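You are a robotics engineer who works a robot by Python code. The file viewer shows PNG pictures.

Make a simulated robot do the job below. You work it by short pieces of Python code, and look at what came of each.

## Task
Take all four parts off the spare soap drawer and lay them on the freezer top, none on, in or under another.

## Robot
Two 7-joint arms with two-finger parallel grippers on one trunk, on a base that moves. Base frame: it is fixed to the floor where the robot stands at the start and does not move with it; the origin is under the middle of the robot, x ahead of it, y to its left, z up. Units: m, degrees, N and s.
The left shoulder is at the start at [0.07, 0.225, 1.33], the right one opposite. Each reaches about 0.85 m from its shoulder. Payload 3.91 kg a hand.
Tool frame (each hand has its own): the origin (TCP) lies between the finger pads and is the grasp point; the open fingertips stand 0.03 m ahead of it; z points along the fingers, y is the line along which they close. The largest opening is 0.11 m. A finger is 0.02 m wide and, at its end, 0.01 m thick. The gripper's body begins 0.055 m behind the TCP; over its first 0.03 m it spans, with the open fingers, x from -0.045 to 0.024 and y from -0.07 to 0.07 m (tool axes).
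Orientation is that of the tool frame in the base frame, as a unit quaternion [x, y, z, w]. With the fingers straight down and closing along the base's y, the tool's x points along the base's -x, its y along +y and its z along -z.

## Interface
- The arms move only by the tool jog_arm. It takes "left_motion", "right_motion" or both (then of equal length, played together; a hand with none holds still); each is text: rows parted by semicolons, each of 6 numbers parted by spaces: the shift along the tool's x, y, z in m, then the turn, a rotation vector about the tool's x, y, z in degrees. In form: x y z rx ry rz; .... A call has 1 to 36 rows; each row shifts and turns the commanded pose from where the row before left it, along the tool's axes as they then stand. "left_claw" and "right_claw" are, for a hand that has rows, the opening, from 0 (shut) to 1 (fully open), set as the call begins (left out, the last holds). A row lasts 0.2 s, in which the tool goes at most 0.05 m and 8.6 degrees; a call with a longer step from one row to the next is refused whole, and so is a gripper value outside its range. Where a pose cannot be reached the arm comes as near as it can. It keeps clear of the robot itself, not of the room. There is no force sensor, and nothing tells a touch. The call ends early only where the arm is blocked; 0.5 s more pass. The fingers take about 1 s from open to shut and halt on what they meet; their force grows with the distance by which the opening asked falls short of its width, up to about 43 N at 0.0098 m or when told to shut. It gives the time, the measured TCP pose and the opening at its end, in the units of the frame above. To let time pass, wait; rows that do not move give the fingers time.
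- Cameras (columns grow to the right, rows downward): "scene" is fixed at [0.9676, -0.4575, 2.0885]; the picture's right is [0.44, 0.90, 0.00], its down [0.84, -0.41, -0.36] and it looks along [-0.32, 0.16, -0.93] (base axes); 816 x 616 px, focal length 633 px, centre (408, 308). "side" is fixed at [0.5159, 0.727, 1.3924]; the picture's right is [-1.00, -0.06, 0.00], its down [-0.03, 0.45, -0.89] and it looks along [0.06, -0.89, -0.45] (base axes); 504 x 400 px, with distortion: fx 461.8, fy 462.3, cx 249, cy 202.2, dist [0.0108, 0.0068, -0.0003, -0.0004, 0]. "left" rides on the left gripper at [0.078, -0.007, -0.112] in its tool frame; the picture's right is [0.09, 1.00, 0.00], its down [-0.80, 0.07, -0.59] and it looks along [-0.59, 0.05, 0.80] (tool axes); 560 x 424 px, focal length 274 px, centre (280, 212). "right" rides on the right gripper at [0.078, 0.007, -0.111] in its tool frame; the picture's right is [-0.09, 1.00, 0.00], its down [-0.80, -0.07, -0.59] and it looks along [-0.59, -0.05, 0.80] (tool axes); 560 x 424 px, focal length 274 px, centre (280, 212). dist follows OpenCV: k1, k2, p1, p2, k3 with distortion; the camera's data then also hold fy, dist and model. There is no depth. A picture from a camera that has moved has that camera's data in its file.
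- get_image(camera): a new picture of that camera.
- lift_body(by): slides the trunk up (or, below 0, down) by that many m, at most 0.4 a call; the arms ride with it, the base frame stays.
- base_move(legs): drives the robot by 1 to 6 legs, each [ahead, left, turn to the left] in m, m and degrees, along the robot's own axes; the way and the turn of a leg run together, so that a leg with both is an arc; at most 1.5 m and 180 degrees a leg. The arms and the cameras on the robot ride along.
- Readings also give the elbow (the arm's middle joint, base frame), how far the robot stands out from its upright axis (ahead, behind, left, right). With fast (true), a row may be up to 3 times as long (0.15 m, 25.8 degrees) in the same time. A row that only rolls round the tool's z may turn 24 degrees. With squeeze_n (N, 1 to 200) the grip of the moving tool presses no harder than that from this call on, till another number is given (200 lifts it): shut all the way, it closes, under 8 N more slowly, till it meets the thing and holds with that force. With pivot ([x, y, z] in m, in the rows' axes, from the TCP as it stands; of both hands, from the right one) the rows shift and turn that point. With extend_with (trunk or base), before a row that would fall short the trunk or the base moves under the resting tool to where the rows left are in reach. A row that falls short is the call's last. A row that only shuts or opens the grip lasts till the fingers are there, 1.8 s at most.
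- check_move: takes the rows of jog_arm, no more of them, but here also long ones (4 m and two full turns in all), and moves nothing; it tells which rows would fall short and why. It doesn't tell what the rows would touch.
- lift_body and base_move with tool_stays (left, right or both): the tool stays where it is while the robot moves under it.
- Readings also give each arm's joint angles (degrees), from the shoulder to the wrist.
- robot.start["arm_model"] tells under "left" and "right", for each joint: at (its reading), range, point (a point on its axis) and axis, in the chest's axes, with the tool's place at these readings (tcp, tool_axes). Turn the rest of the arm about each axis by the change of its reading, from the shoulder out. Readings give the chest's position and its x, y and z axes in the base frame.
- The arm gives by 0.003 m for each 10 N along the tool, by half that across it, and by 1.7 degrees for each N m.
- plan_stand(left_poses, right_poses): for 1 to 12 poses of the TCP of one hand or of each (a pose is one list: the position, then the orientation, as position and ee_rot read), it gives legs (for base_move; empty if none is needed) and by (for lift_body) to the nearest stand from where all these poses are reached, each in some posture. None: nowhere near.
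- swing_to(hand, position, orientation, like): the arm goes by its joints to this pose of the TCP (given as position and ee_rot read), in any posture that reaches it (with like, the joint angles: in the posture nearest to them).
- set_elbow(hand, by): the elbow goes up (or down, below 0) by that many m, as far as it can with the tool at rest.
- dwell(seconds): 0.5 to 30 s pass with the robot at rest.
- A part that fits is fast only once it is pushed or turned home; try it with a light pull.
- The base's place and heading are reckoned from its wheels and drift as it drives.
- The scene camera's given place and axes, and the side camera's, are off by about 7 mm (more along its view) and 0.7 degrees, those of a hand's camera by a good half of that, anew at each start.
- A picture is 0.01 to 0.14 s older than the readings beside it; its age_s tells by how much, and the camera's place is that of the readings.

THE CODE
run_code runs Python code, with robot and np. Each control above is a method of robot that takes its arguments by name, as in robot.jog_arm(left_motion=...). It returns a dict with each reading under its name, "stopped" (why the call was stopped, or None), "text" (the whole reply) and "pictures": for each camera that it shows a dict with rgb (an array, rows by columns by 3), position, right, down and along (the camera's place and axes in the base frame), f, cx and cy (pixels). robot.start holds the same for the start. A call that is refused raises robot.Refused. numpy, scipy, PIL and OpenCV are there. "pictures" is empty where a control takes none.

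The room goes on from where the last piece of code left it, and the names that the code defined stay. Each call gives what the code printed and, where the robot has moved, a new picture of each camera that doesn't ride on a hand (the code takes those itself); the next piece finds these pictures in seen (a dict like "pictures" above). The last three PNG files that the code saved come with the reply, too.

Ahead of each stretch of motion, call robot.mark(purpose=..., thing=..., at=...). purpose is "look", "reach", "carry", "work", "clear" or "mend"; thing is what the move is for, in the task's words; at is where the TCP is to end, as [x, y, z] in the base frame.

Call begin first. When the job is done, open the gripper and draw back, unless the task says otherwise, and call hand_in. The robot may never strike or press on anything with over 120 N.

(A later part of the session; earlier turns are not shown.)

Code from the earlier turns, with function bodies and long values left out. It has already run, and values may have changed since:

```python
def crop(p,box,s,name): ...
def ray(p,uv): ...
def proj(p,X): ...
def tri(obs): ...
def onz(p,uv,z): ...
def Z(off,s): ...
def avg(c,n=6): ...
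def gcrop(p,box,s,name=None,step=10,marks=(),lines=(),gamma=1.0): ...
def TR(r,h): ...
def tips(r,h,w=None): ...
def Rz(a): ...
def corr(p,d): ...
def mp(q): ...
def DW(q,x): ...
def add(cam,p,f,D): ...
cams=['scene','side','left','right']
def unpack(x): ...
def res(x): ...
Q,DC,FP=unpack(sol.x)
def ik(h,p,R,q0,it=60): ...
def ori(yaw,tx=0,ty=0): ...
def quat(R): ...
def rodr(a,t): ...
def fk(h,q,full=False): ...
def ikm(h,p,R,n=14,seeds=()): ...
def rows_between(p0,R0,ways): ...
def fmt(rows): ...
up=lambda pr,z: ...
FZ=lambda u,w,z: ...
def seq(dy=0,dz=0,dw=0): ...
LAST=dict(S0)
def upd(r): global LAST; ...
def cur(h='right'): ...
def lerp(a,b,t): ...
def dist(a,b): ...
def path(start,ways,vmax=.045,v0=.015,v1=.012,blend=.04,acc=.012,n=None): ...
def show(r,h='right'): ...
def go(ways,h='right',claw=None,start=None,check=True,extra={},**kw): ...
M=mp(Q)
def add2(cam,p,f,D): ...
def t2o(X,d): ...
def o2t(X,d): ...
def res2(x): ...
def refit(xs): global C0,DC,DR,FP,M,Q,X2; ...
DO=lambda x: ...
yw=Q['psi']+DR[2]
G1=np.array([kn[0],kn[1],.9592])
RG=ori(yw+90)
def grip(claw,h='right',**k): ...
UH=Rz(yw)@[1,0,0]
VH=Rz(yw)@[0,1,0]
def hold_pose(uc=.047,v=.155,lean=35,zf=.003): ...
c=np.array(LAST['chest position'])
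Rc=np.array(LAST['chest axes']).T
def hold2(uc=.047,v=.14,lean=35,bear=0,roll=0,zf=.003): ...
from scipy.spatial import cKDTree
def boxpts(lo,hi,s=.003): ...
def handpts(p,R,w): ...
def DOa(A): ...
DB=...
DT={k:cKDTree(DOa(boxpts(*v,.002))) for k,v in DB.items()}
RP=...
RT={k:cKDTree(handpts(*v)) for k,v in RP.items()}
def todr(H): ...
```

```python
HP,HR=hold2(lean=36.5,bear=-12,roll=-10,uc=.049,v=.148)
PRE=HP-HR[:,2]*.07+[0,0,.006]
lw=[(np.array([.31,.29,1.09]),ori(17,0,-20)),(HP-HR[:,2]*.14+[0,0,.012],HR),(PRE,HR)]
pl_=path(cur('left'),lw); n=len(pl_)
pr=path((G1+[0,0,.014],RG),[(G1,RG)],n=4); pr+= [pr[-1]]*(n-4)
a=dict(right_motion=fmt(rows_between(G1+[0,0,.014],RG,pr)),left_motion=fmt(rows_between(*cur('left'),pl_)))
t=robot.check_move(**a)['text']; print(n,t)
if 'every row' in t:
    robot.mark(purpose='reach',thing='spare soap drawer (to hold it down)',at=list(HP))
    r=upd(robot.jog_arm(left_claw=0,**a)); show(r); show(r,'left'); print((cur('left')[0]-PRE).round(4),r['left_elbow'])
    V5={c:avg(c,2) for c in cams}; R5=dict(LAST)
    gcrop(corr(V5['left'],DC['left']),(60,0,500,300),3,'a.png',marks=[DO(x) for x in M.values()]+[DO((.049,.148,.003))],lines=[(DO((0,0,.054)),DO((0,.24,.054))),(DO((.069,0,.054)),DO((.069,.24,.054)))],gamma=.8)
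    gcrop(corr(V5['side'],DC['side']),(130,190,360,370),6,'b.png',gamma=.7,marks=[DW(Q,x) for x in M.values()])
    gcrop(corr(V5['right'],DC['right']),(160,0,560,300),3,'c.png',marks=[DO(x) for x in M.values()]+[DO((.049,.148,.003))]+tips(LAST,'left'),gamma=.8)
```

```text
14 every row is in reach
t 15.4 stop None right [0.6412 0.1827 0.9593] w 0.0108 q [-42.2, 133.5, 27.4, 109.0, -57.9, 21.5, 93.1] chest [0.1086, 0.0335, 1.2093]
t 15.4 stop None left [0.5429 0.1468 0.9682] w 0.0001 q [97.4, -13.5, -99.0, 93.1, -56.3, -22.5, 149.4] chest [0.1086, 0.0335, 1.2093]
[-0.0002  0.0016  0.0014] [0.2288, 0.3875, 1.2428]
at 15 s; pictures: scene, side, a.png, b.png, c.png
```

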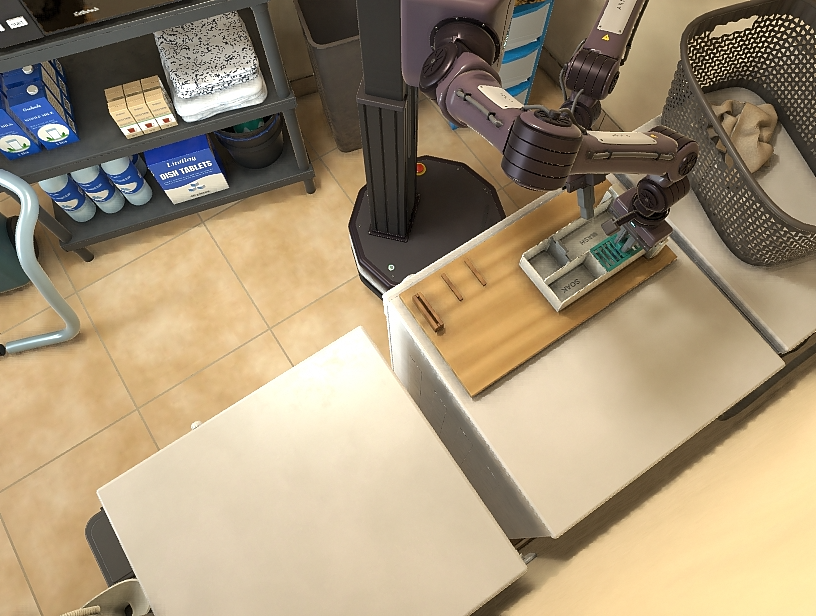

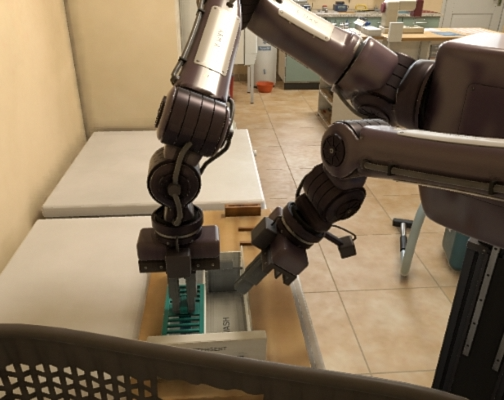

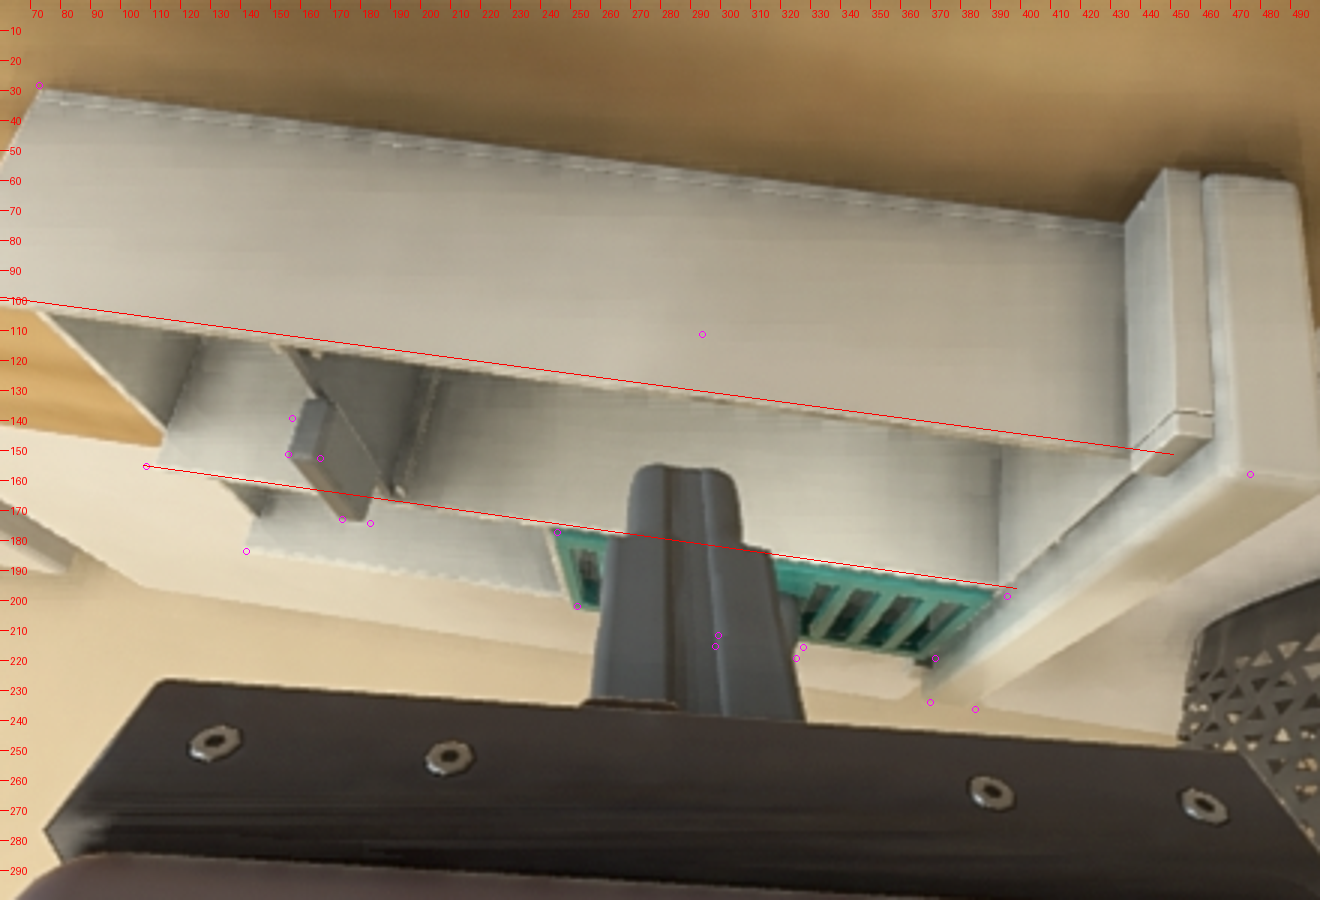

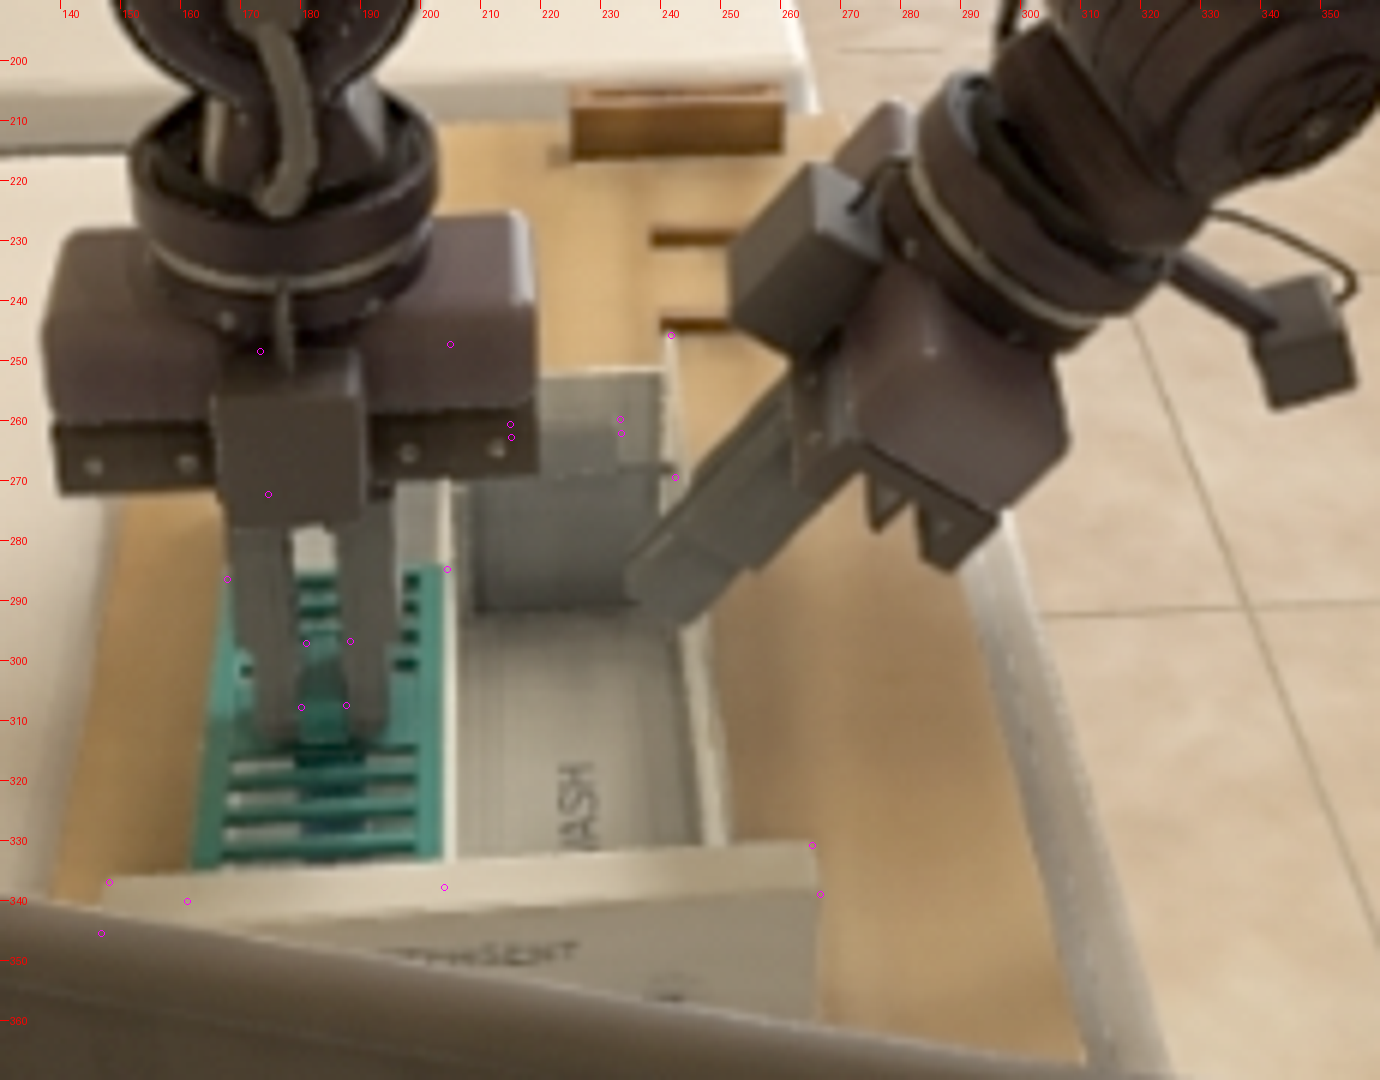

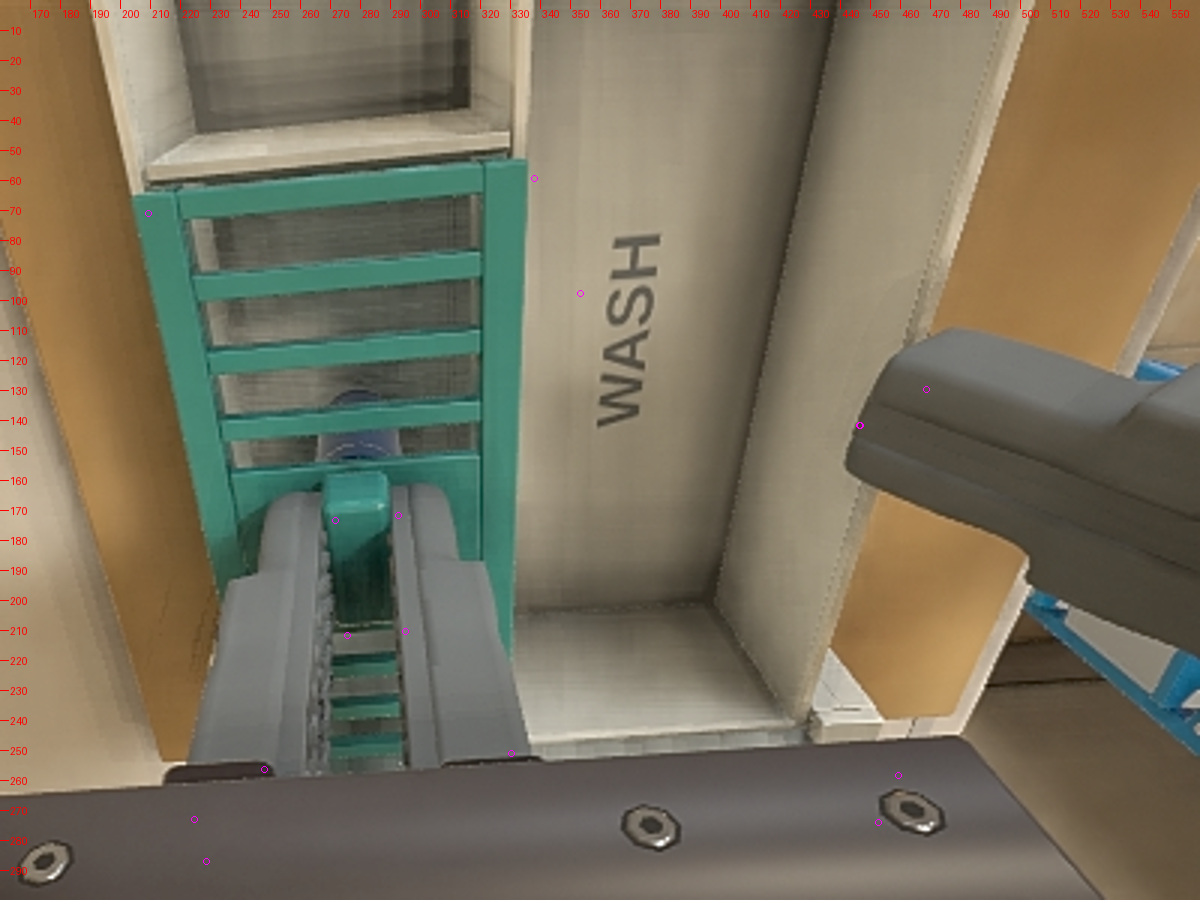

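```python
HP1=HP+UH*.001-VH*.001
robot.mark(purpose='work',thing='spare soap drawer (hold it down)',at=list(HP1))
LC=(HP1-[0,0,.006],HR)
go([(HP1+[0,0,.005],HR),LC],h='left',vmax=.025,v1=.004,acc=.006,blend=.004)
show(LAST); print('left above floor pose',(cur('left')[0]-HP1).round(4))
V6={c:avg(c,2) for c in cams}; R6=dict(LAST)
gcrop(corr(V6['left'],DC['left']),(60,60,500,300),3,'a.png',gamma=.8)
gcrop(corr(V6['side'],DC['side']),(130,190,360,370),6,'b.png',gamma=.7,marks=[DW(Q,x) for x in M.values()])
gcrop(corr(V6['right'],DC['right']),(160,0,560,300),3,'c.png',marks=[DO((.049,.148,.003))]+tips(LAST,'left'),gamma=.8)
```

```text
t 16.8 stop None left [0.5845 0.1414 0.9057] w 0.0001 q [84.4, -18.5, -102.2, 78.0, -49.0, -26.9, 134.9] chest [0.1062, 0.0327, 1.2101]
  rows 6 err mm [-1.3 -0.1  7.2] deg [-0.12 -0.5   0.02]
t 16.8 stop None right [0.6414 0.1826 0.9592] w 0.0108 q [-42.6, 133.5, 27.3, 108.6, -57.6, 21.4, 92.9] chest [0.1062, 0.0327, 1.2101]
left above floor pose [-0.0013 -0.0001  0.0012]
at 17 s; pictures: scene, side, a.png, b.png, c.png
```

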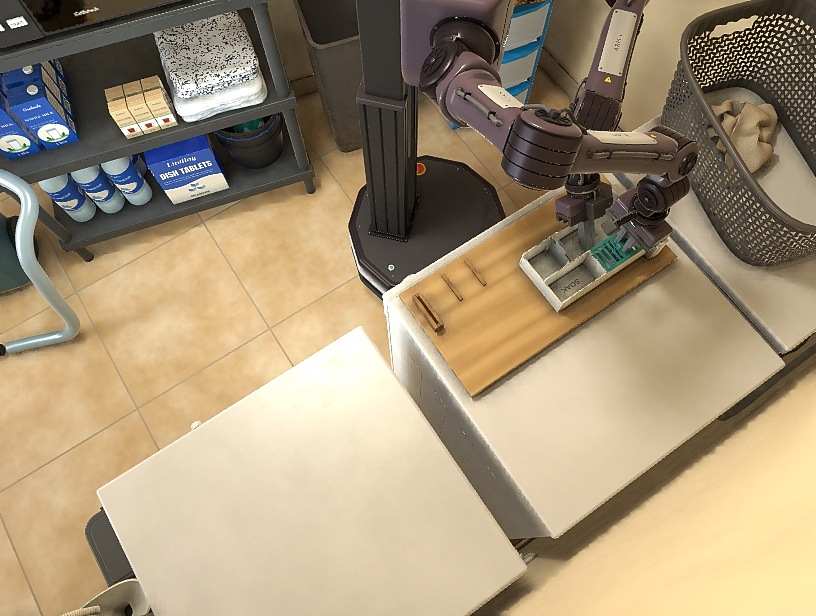

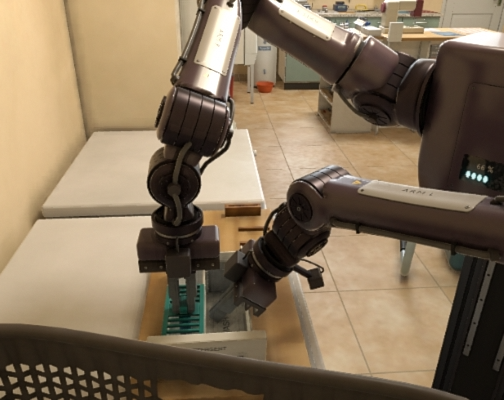

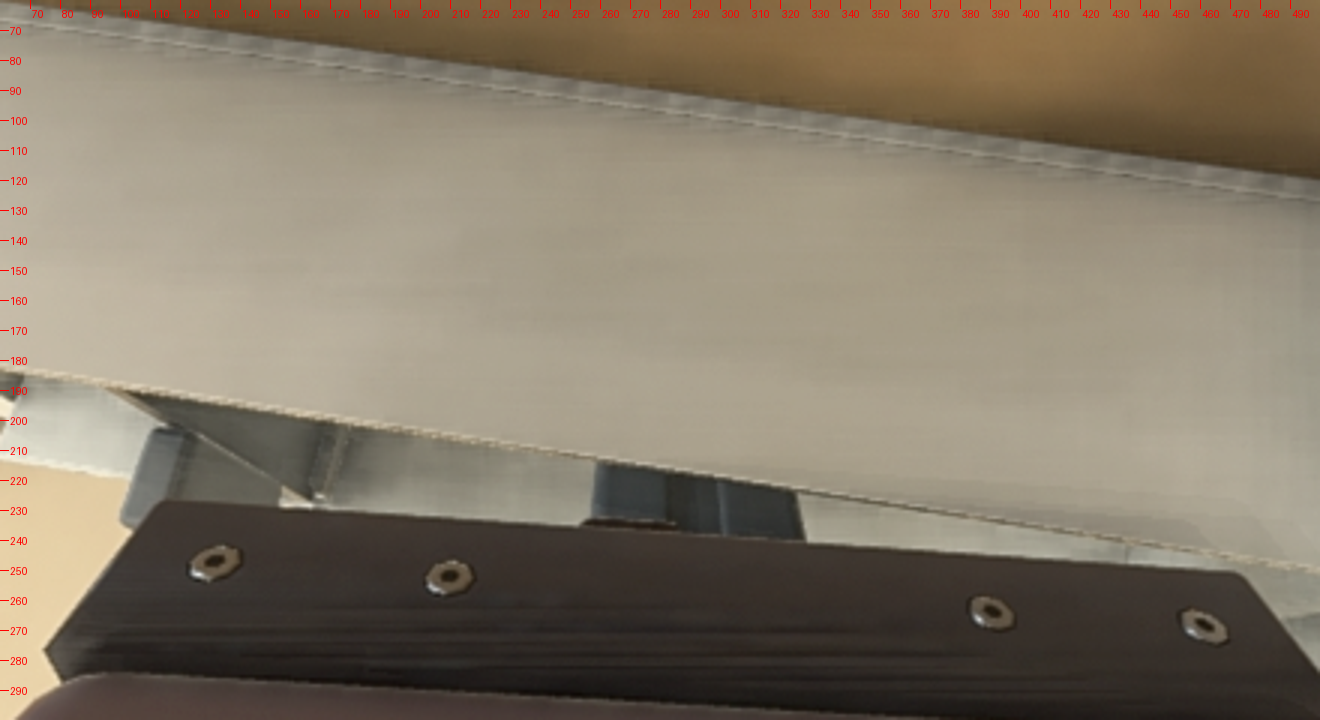

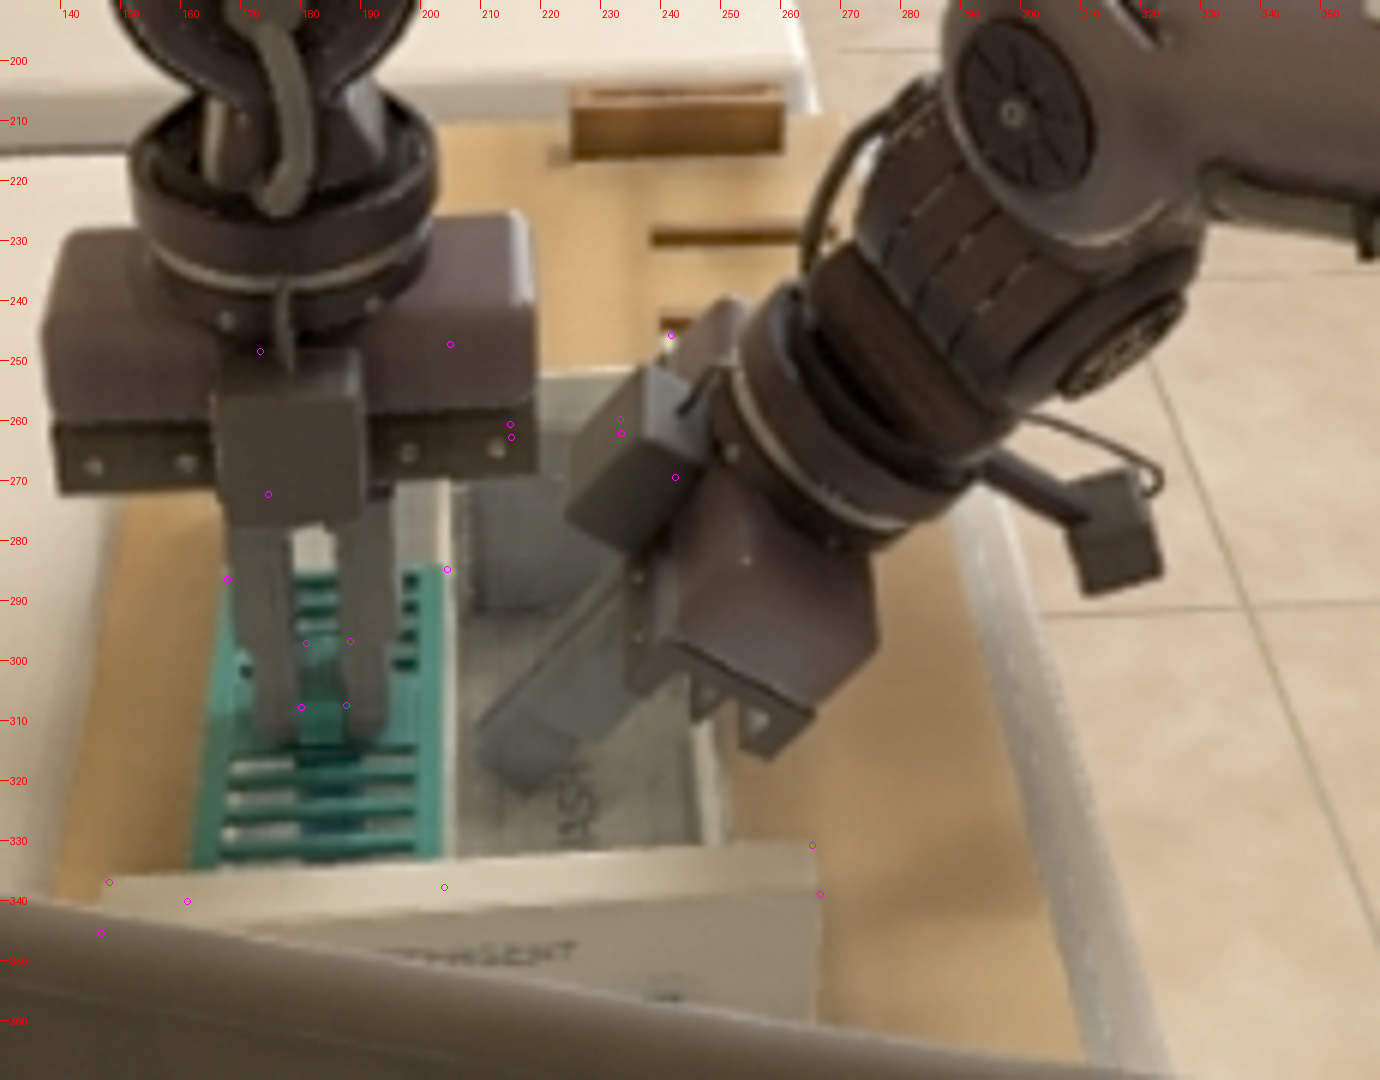

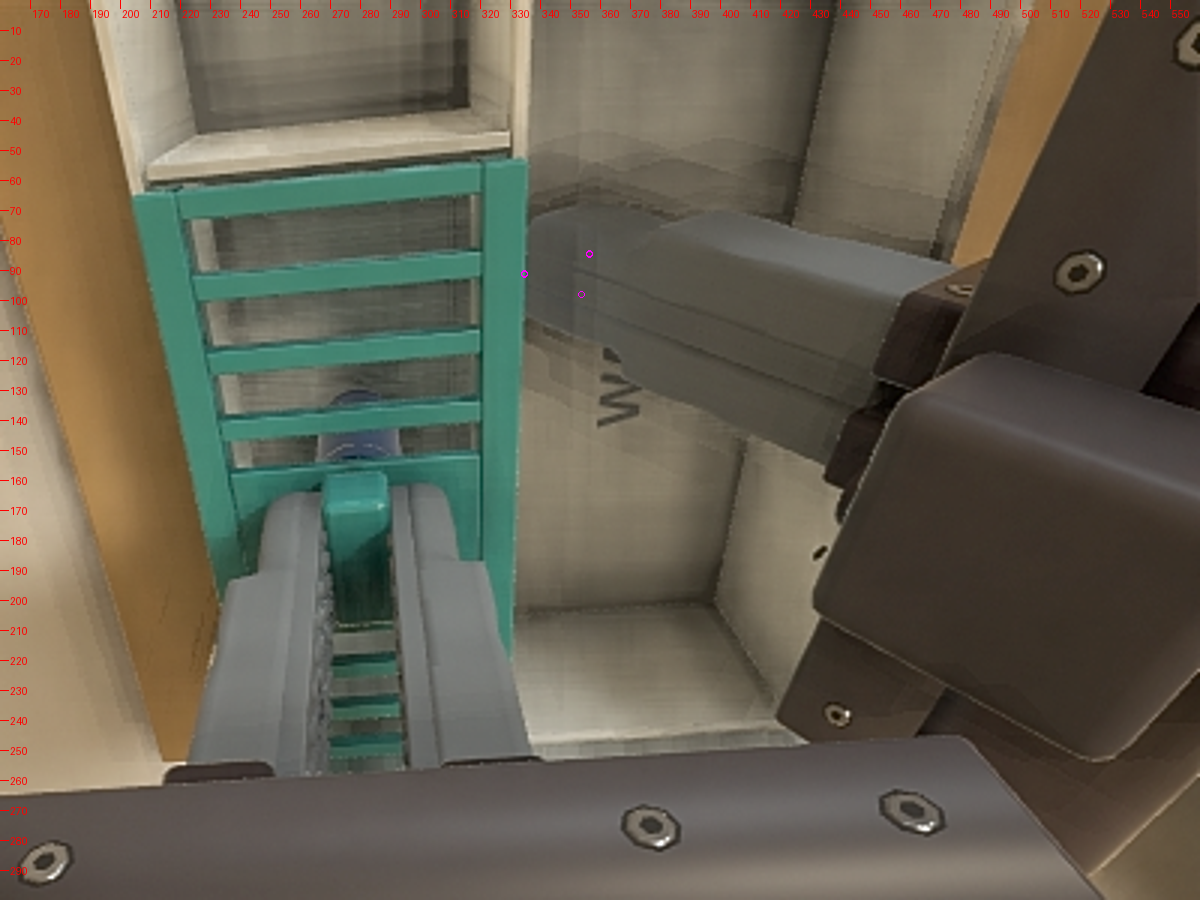

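```python
def look(rb=(130,0,560,300),sb=(130,190,300,370)):
    V={c:avg(c,2) for c in ['side','right']}
    gcrop(corr(V['right'],DC['right']),rb,3,'a.png',gamma=.8)
    gcrop(corr(V['side'],DC['side']),sb,6,'b.png',gamma=.7,marks=[DW(Q,x) for x in M.values()])
    return V
robot.mark(purpose='work',thing='green grille of the soap drawer',at=list(G1+[0,0,.018]))
s=cur(); go([(s[0]+[0,0,.018],s[1])],vmax=.004,v0=.003,v1=.004); show(LAST,'left')
V7=look()
```

```text
t 18.7 stop None right [0.6413 0.183  0.9767] w 0.0108 q [-40.6, 134.0, 27.7, 108.6, -59.4, 23.6, 92.7] chest [0.1047, 0.0333, 1.2096]
  rows 5 err mm [-0.1  0.4 -0.5] deg [-0.17  0.15 -0.08]
t 18.7 stop None left [0.5846 0.1414 0.9057] w 0.0001 q [84.4, -18.6, -102.1, 77.7, -49.1, -26.7, 134.8] chest [0.1047, 0.0333, 1.2096]
at 19 s; pictures: scene, side, a.png, b.png
```

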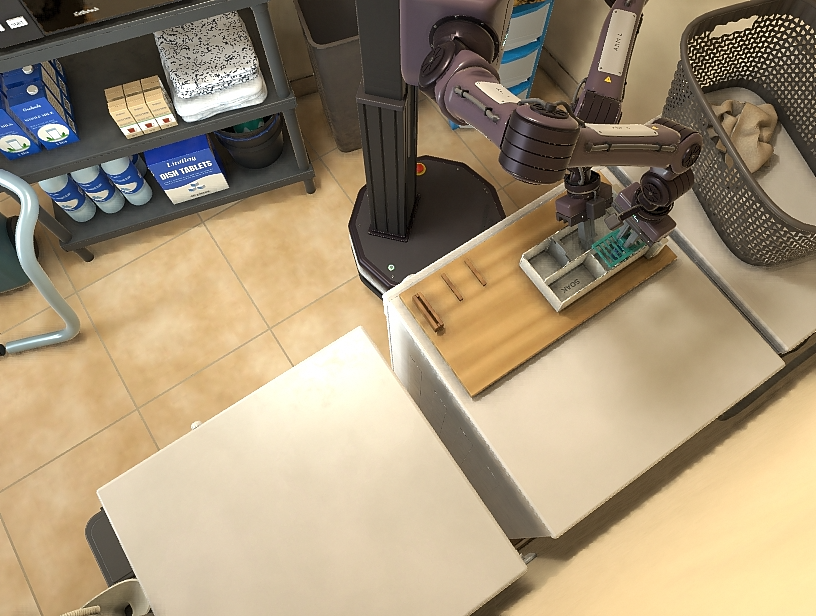

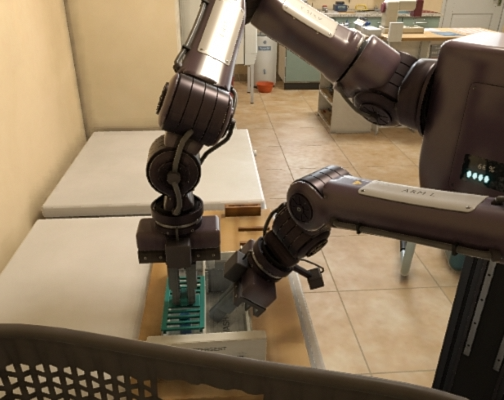

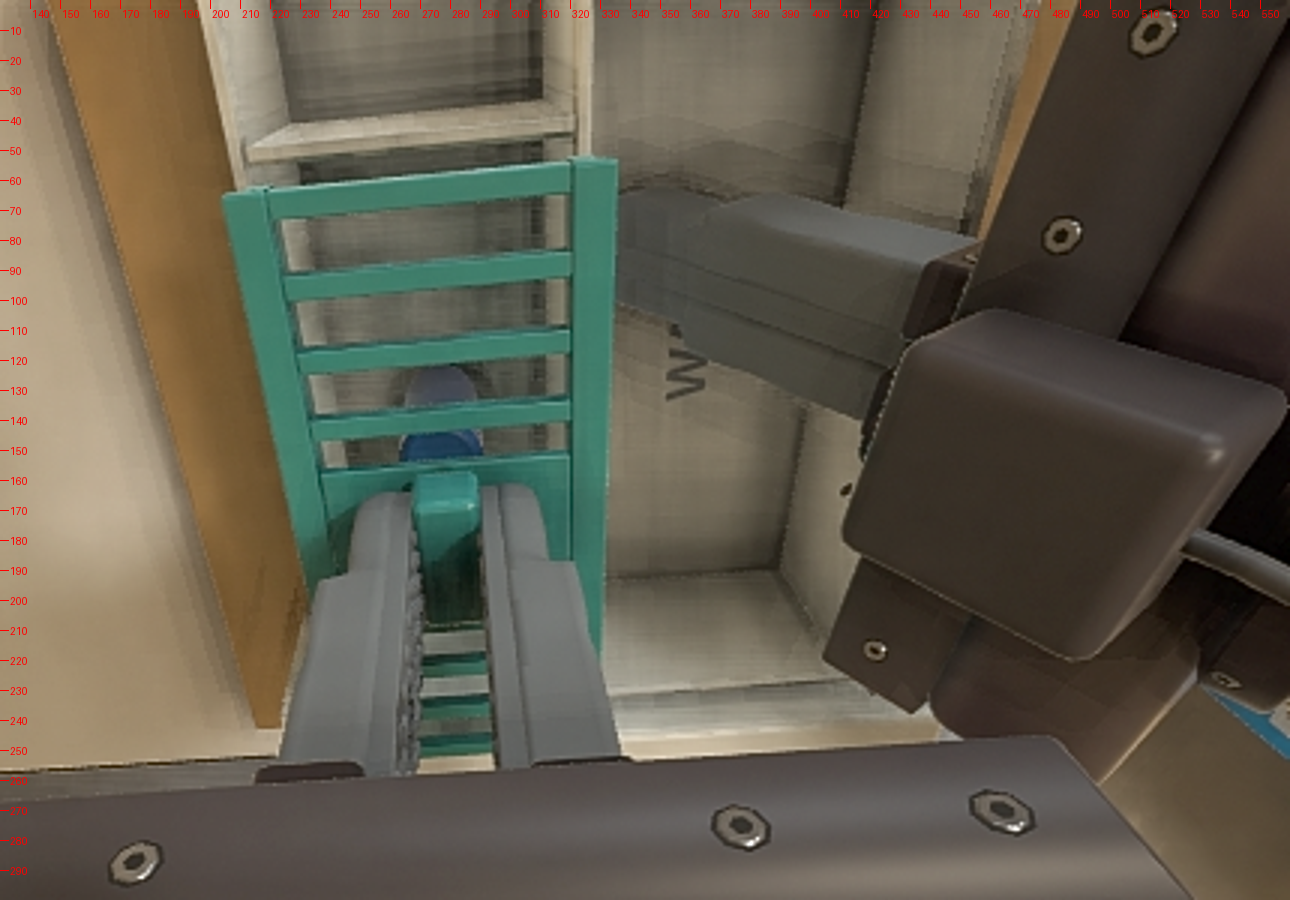

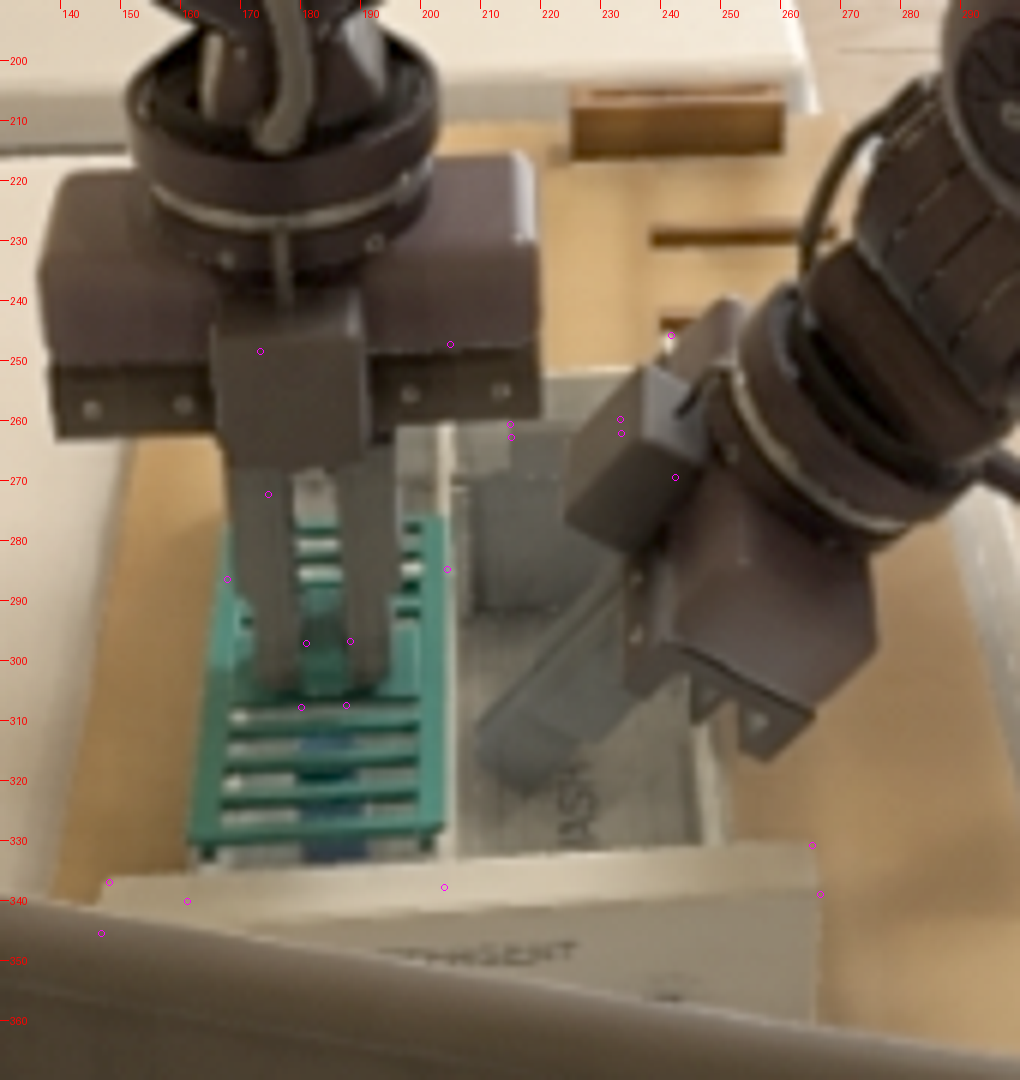

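```python
FO=lambda u,w,z:t2o(np.array([.5377,-.3587,0])+Rz(7.8)@[u,-w,0]+[0,0,z],DR)
s=cur(); F1=FO(.185,.115,.881); RF1=ori(yw+90)
ways=[(s[0]+[.004,0,.035],s[1]),(np.array([.70,-.10,1.01]),RF1),(np.r_[F1[:2],.95],RF1),(F1,RF1)]
print(robot.check_move(right_motion=fmt(rows_between(*s,ways+[(np.r_[F1[:2],.96],RF1),(FO(.27,.05,.96),ori(yw+140)),(FO(.27,.05,.885),ori(yw+140))])))['text'])
robot.mark(purpose='carry',thing='green grille of the soap drawer',at=list(F1))
go(ways,v1=.003,acc=.008,blend=.06,v0=.012); show(LAST,'left')
V8=look(rb=(130,0,450,300),sb=(100,130,260,260))
```

```text
every row is in reach
t 23.2 stop None right [ 0.7359 -0.449   0.885 ] w 0.0108 q [34.5, 111.7, -102.0, 59.8, -33.3, 44.5, 12.4] chest [0.105, 0.032, 1.2109]
  rows 21 err mm [-0.6 -0.3  3.8] deg [ 0.1  -0.24 -0.09]
t 23.2 stop None left [0.5849 0.1414 0.9057] w 0.0001 q [84.3, -18.4, -102.2, 77.7, -48.6, -26.5, 134.6] chest [0.105, 0.032, 1.2109]
at 23 s; pictures: scene, side, a.png, b.png
```

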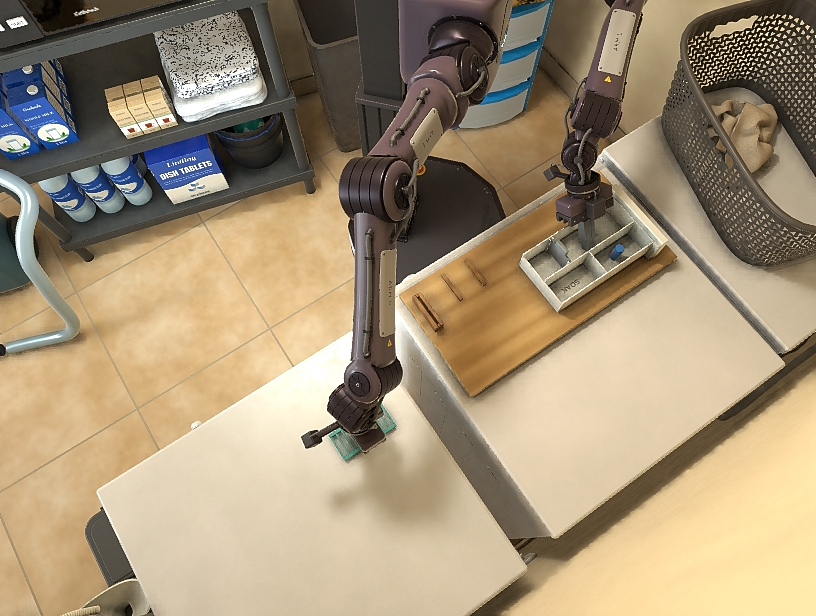

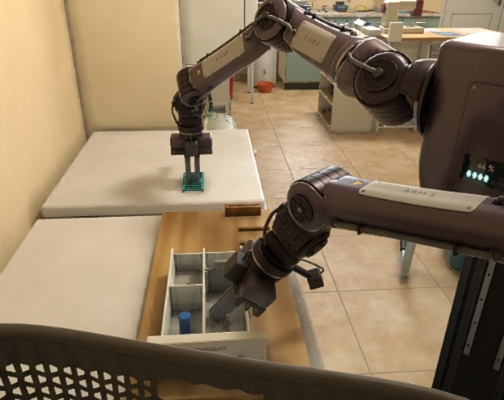

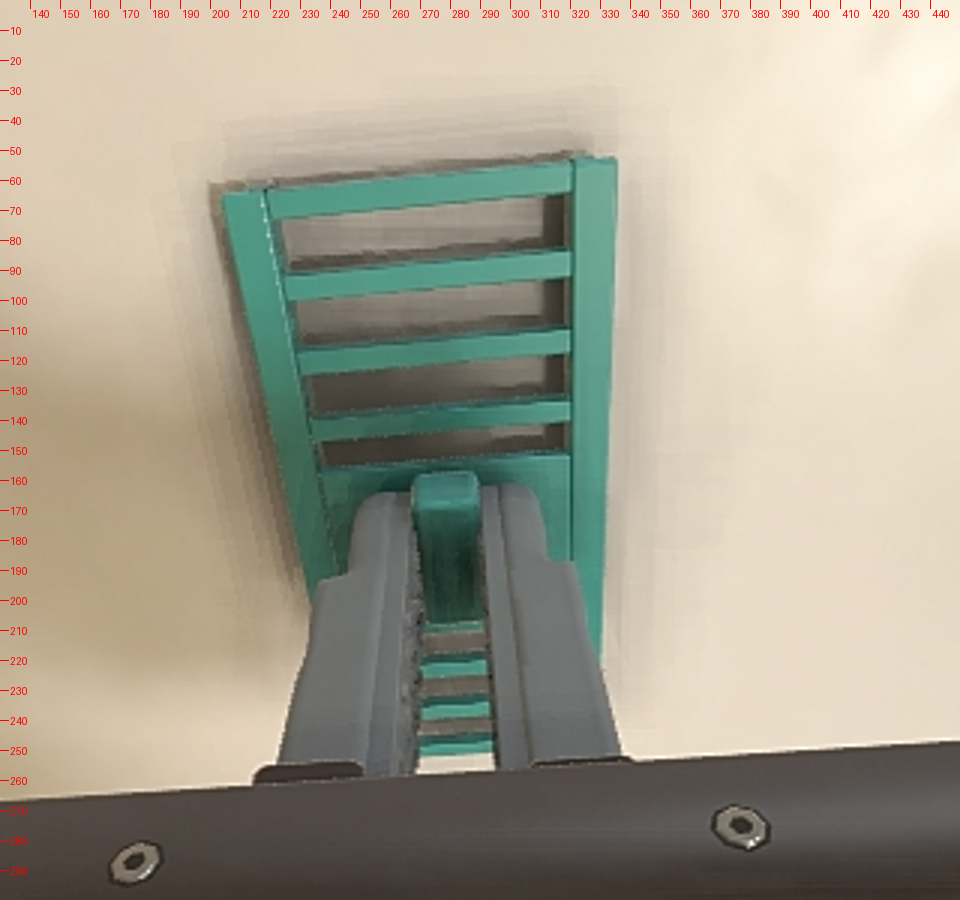

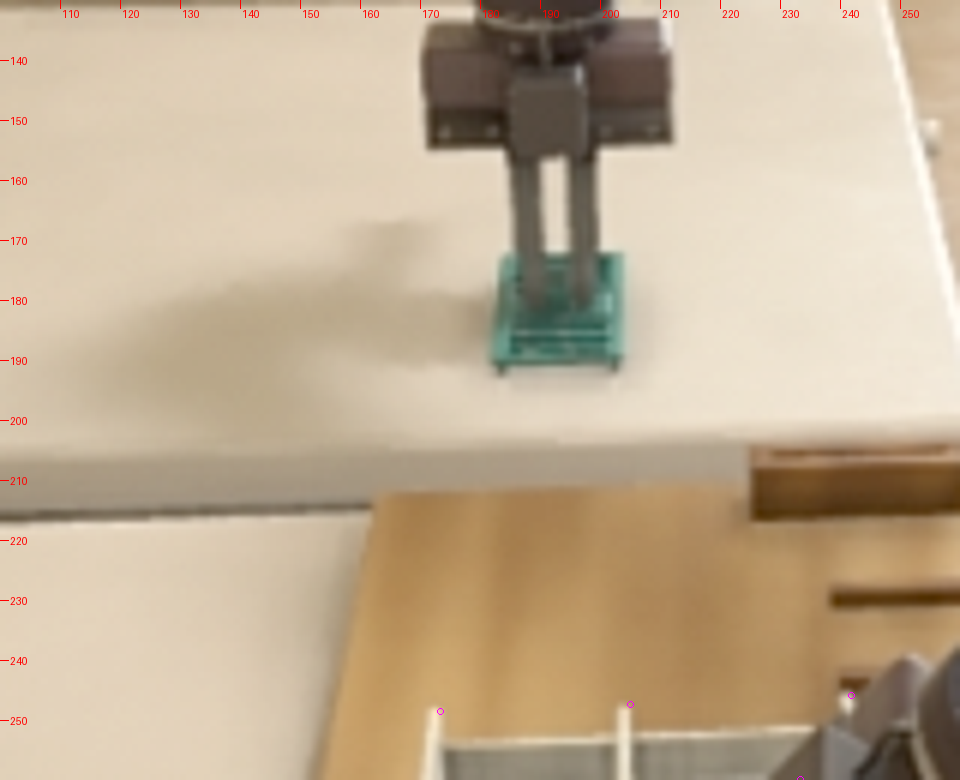

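```python
V8['scene']=avg('scene',4); V8['side']=avg('side',4)
cs=corr(V8['scene'],DC['scene']); cd=corr(V8['side'],DC['side'])
def circ(u,v,z,r,f=lambda x:DW(Q,x)): 
    a=np.linspace(0,2*np.pi,25); Pp=[f((u+r*np.cos(t),v+r*np.sin(t),z)) for t in a]; return list(zip(Pp[:-1],Pp[1:]))
gcrop(cs,(585,215,665,280),14,'a.png',gamma=.8,marks=[DW(Q,x) for x in M.values()])
gcrop(cd,(150,275,230,350),14,'b.png',gamma=.7)
```

```text
at 23 s; pictures: a.png, b.png
```

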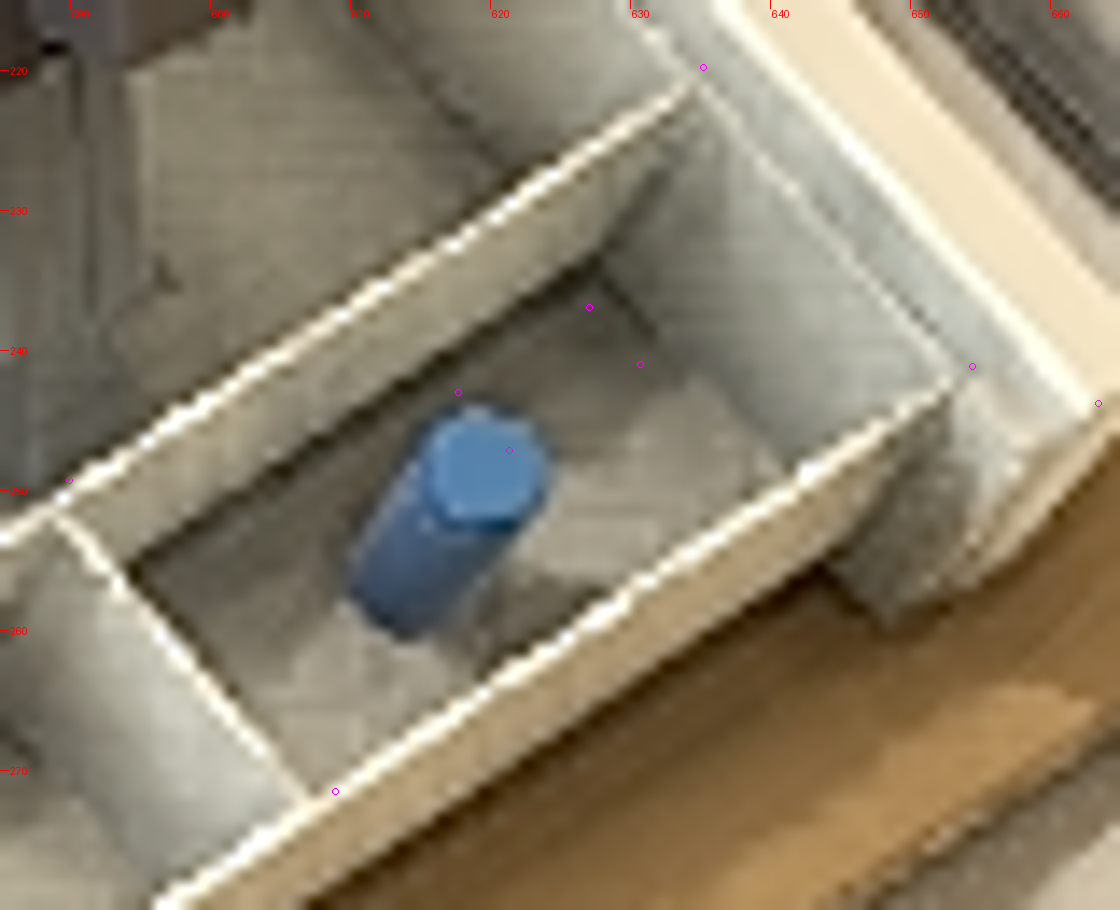

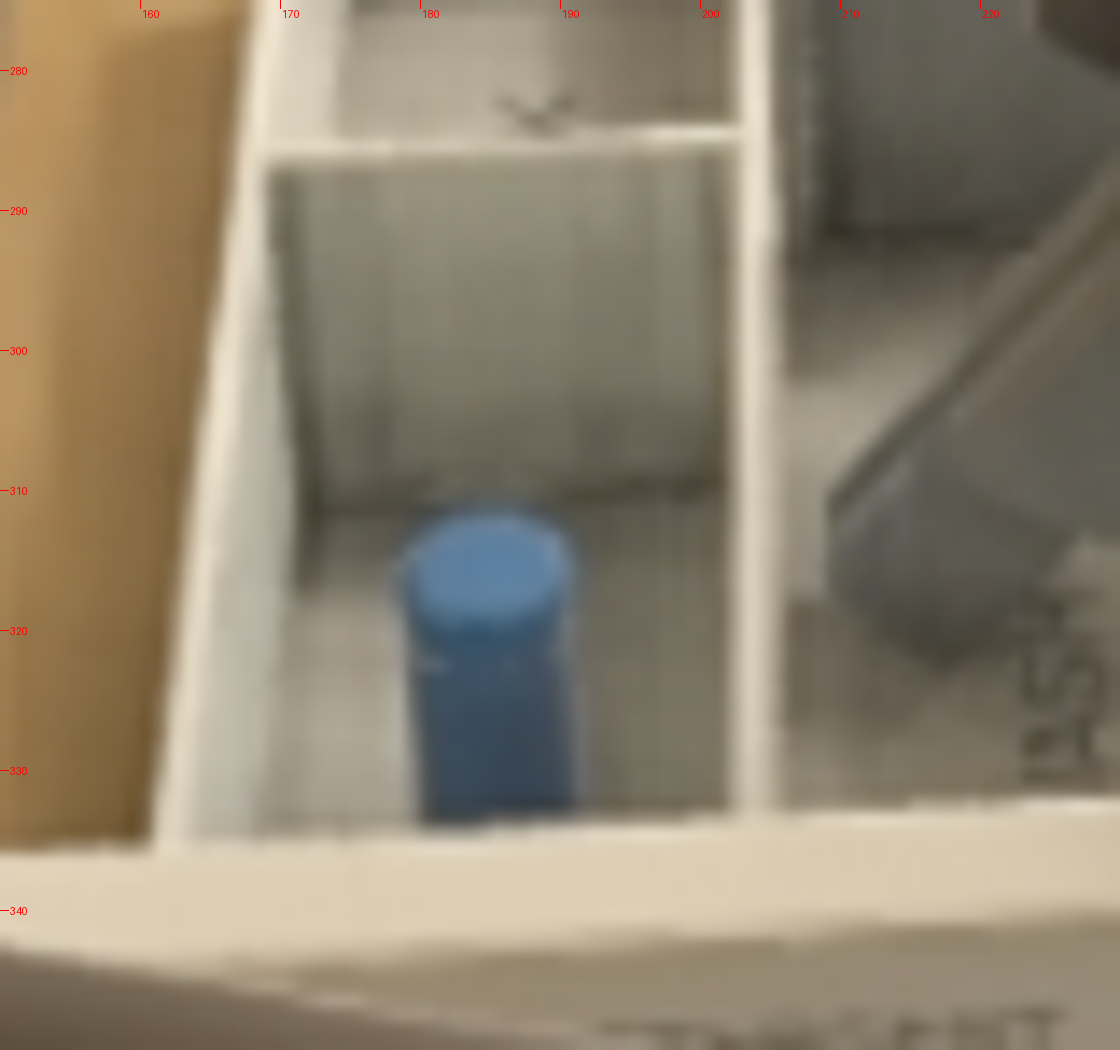

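```python
X,e=tri([(cs,(619.8,248.4)),(cd,(184.8,315.6))]); capT=t2o(X,DR); print(X.round(4),e,capT.round(4),todr(capT[None]).round(4))
print('bottom',onz(cs,(614.0,256.3),.876).round(4))
s=cur(); Hl=cKDTree(handpts(*cur('left'),0))
for yaw,tx,ty in[(180,0,0),(180,0,-8),(190,0,0),(200,0,0)]:
    RC=ori(yw+yaw,tx,ty); G2=np.r_[capT[:2],capT[2]-.016]-RC[:,2]*.03
    ways=[(s[0]+[0,0,.07],s[1]),(np.array([.72,-.12,1.01]),ori(yw+135)),(G2+[0.005,0,.085],RC),(G2,RC),(G2+[0,0,.085],RC),(np.array([.72,-.12,1.01]),ori(yw+150)),(FO(.27,.05,.95),ori(yw+140)),(FO(.27,.05,.89),ori(yw+140))]
    print(yaw,ty,round(Hl.query(handpts(G2,RC,.04))[0].min()*1000),robot.check_move(right_motion=fmt(rows_between(*s,ways)))['text'])
```

```text
[0.6436 0.1838 0.9145] [array([0.1, 0.1]), array([ 0.1, -0. ])] [0.6408 0.1823 0.9147] [[0.1003 0.1755 0.044 ]]
bottom [0.6431 0.1837 0.876 ]
180 0 15 every row is in reach
180 -8 28 every row is in reach
190 0 15 every row is in reach
200 0 14 every row is in reach
at 23 s; pictures: scene, side
```

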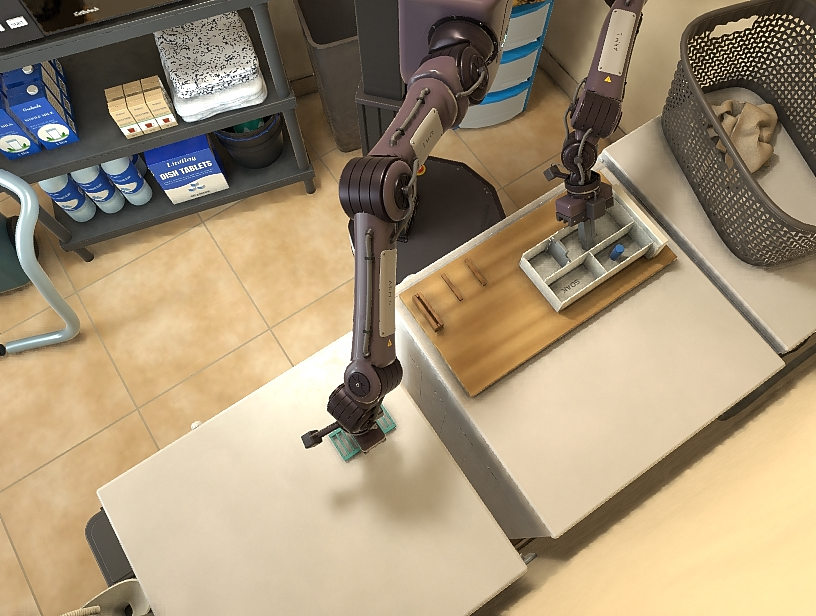

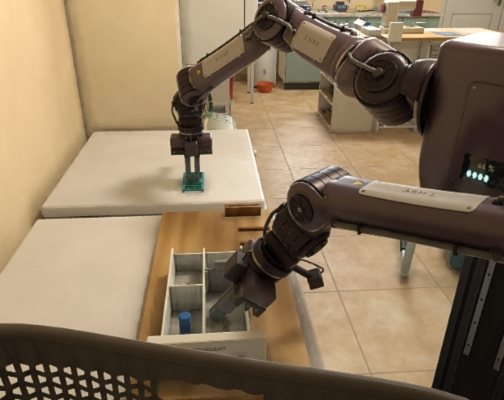

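```python
robot.mark(purpose='clear',thing='green grille of the soap drawer',at=list(cur()[0]+[0,0,.06]))
r=upd(robot.jog_arm(right_motion='0 0 -0.0015 0 0 0; 0 0 0 0 0 0',right_claw=.36)); show(r)
if r['right_width']>.025:
    RC=ori(yw+180); G2=np.r_[capT[:2],capT[2]+.014]; s=cur()
    robot.mark(purpose='reach',thing='blue siphon cap of the soap drawer',at=list(G2))
    go([(s[0]+[0,0,.085],s[1]),(np.array([.72,-.12,1.015]),ori(yw+140)),(G2+[.012,-.005,.095],RC),(G2+[0,0,.04],RC)],blend=.05,v1=.008); show(LAST,'left')
    V9={c:avg(c,3) for c in ['side','right']}; R9=dict(LAST)
    cu,cv_,cz=todr(capT[None])[0]
    gcrop(corr(V9['right'],DC['right']),(130,40,430,280),4,'a.png',gamma=.8,lines=circ(cu,cv_,cz,.01,DO),marks=tips(LAST,'right'))
    gcrop(corr(V9['side'],DC['side']),(130,190,300,370),6,'b.png',gamma=.7)
```

```text
t 24.0 stop None right [ 0.7373 -0.451   0.8852] w 0.0392 q [34.6, 111.6, -102.1, 59.5, -33.1, 44.5, 12.5] chest [0.1055, 0.032, 1.2106]
t 28.3 stop None right [0.6381 0.1849 0.9661] w 0.04 q [-39.3, 136.3, 23.5, 109.7, -53.9, 23.7, 5.3] chest [0.1056, 0.0334, 1.2106]
  rows 19 err mm [-2.7  2.6 -2.6] deg [ 0.11  0.12 -0.43]
t 28.3 stop None left [0.5854 0.1406 0.9049] w 0.0001 q [84.4, -18.6, -102.2, 77.8, -48.8, -26.9, 134.7] chest [0.1056, 0.0334, 1.2106]
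at 28 s; pictures: scene, side, a.png, b.png
```

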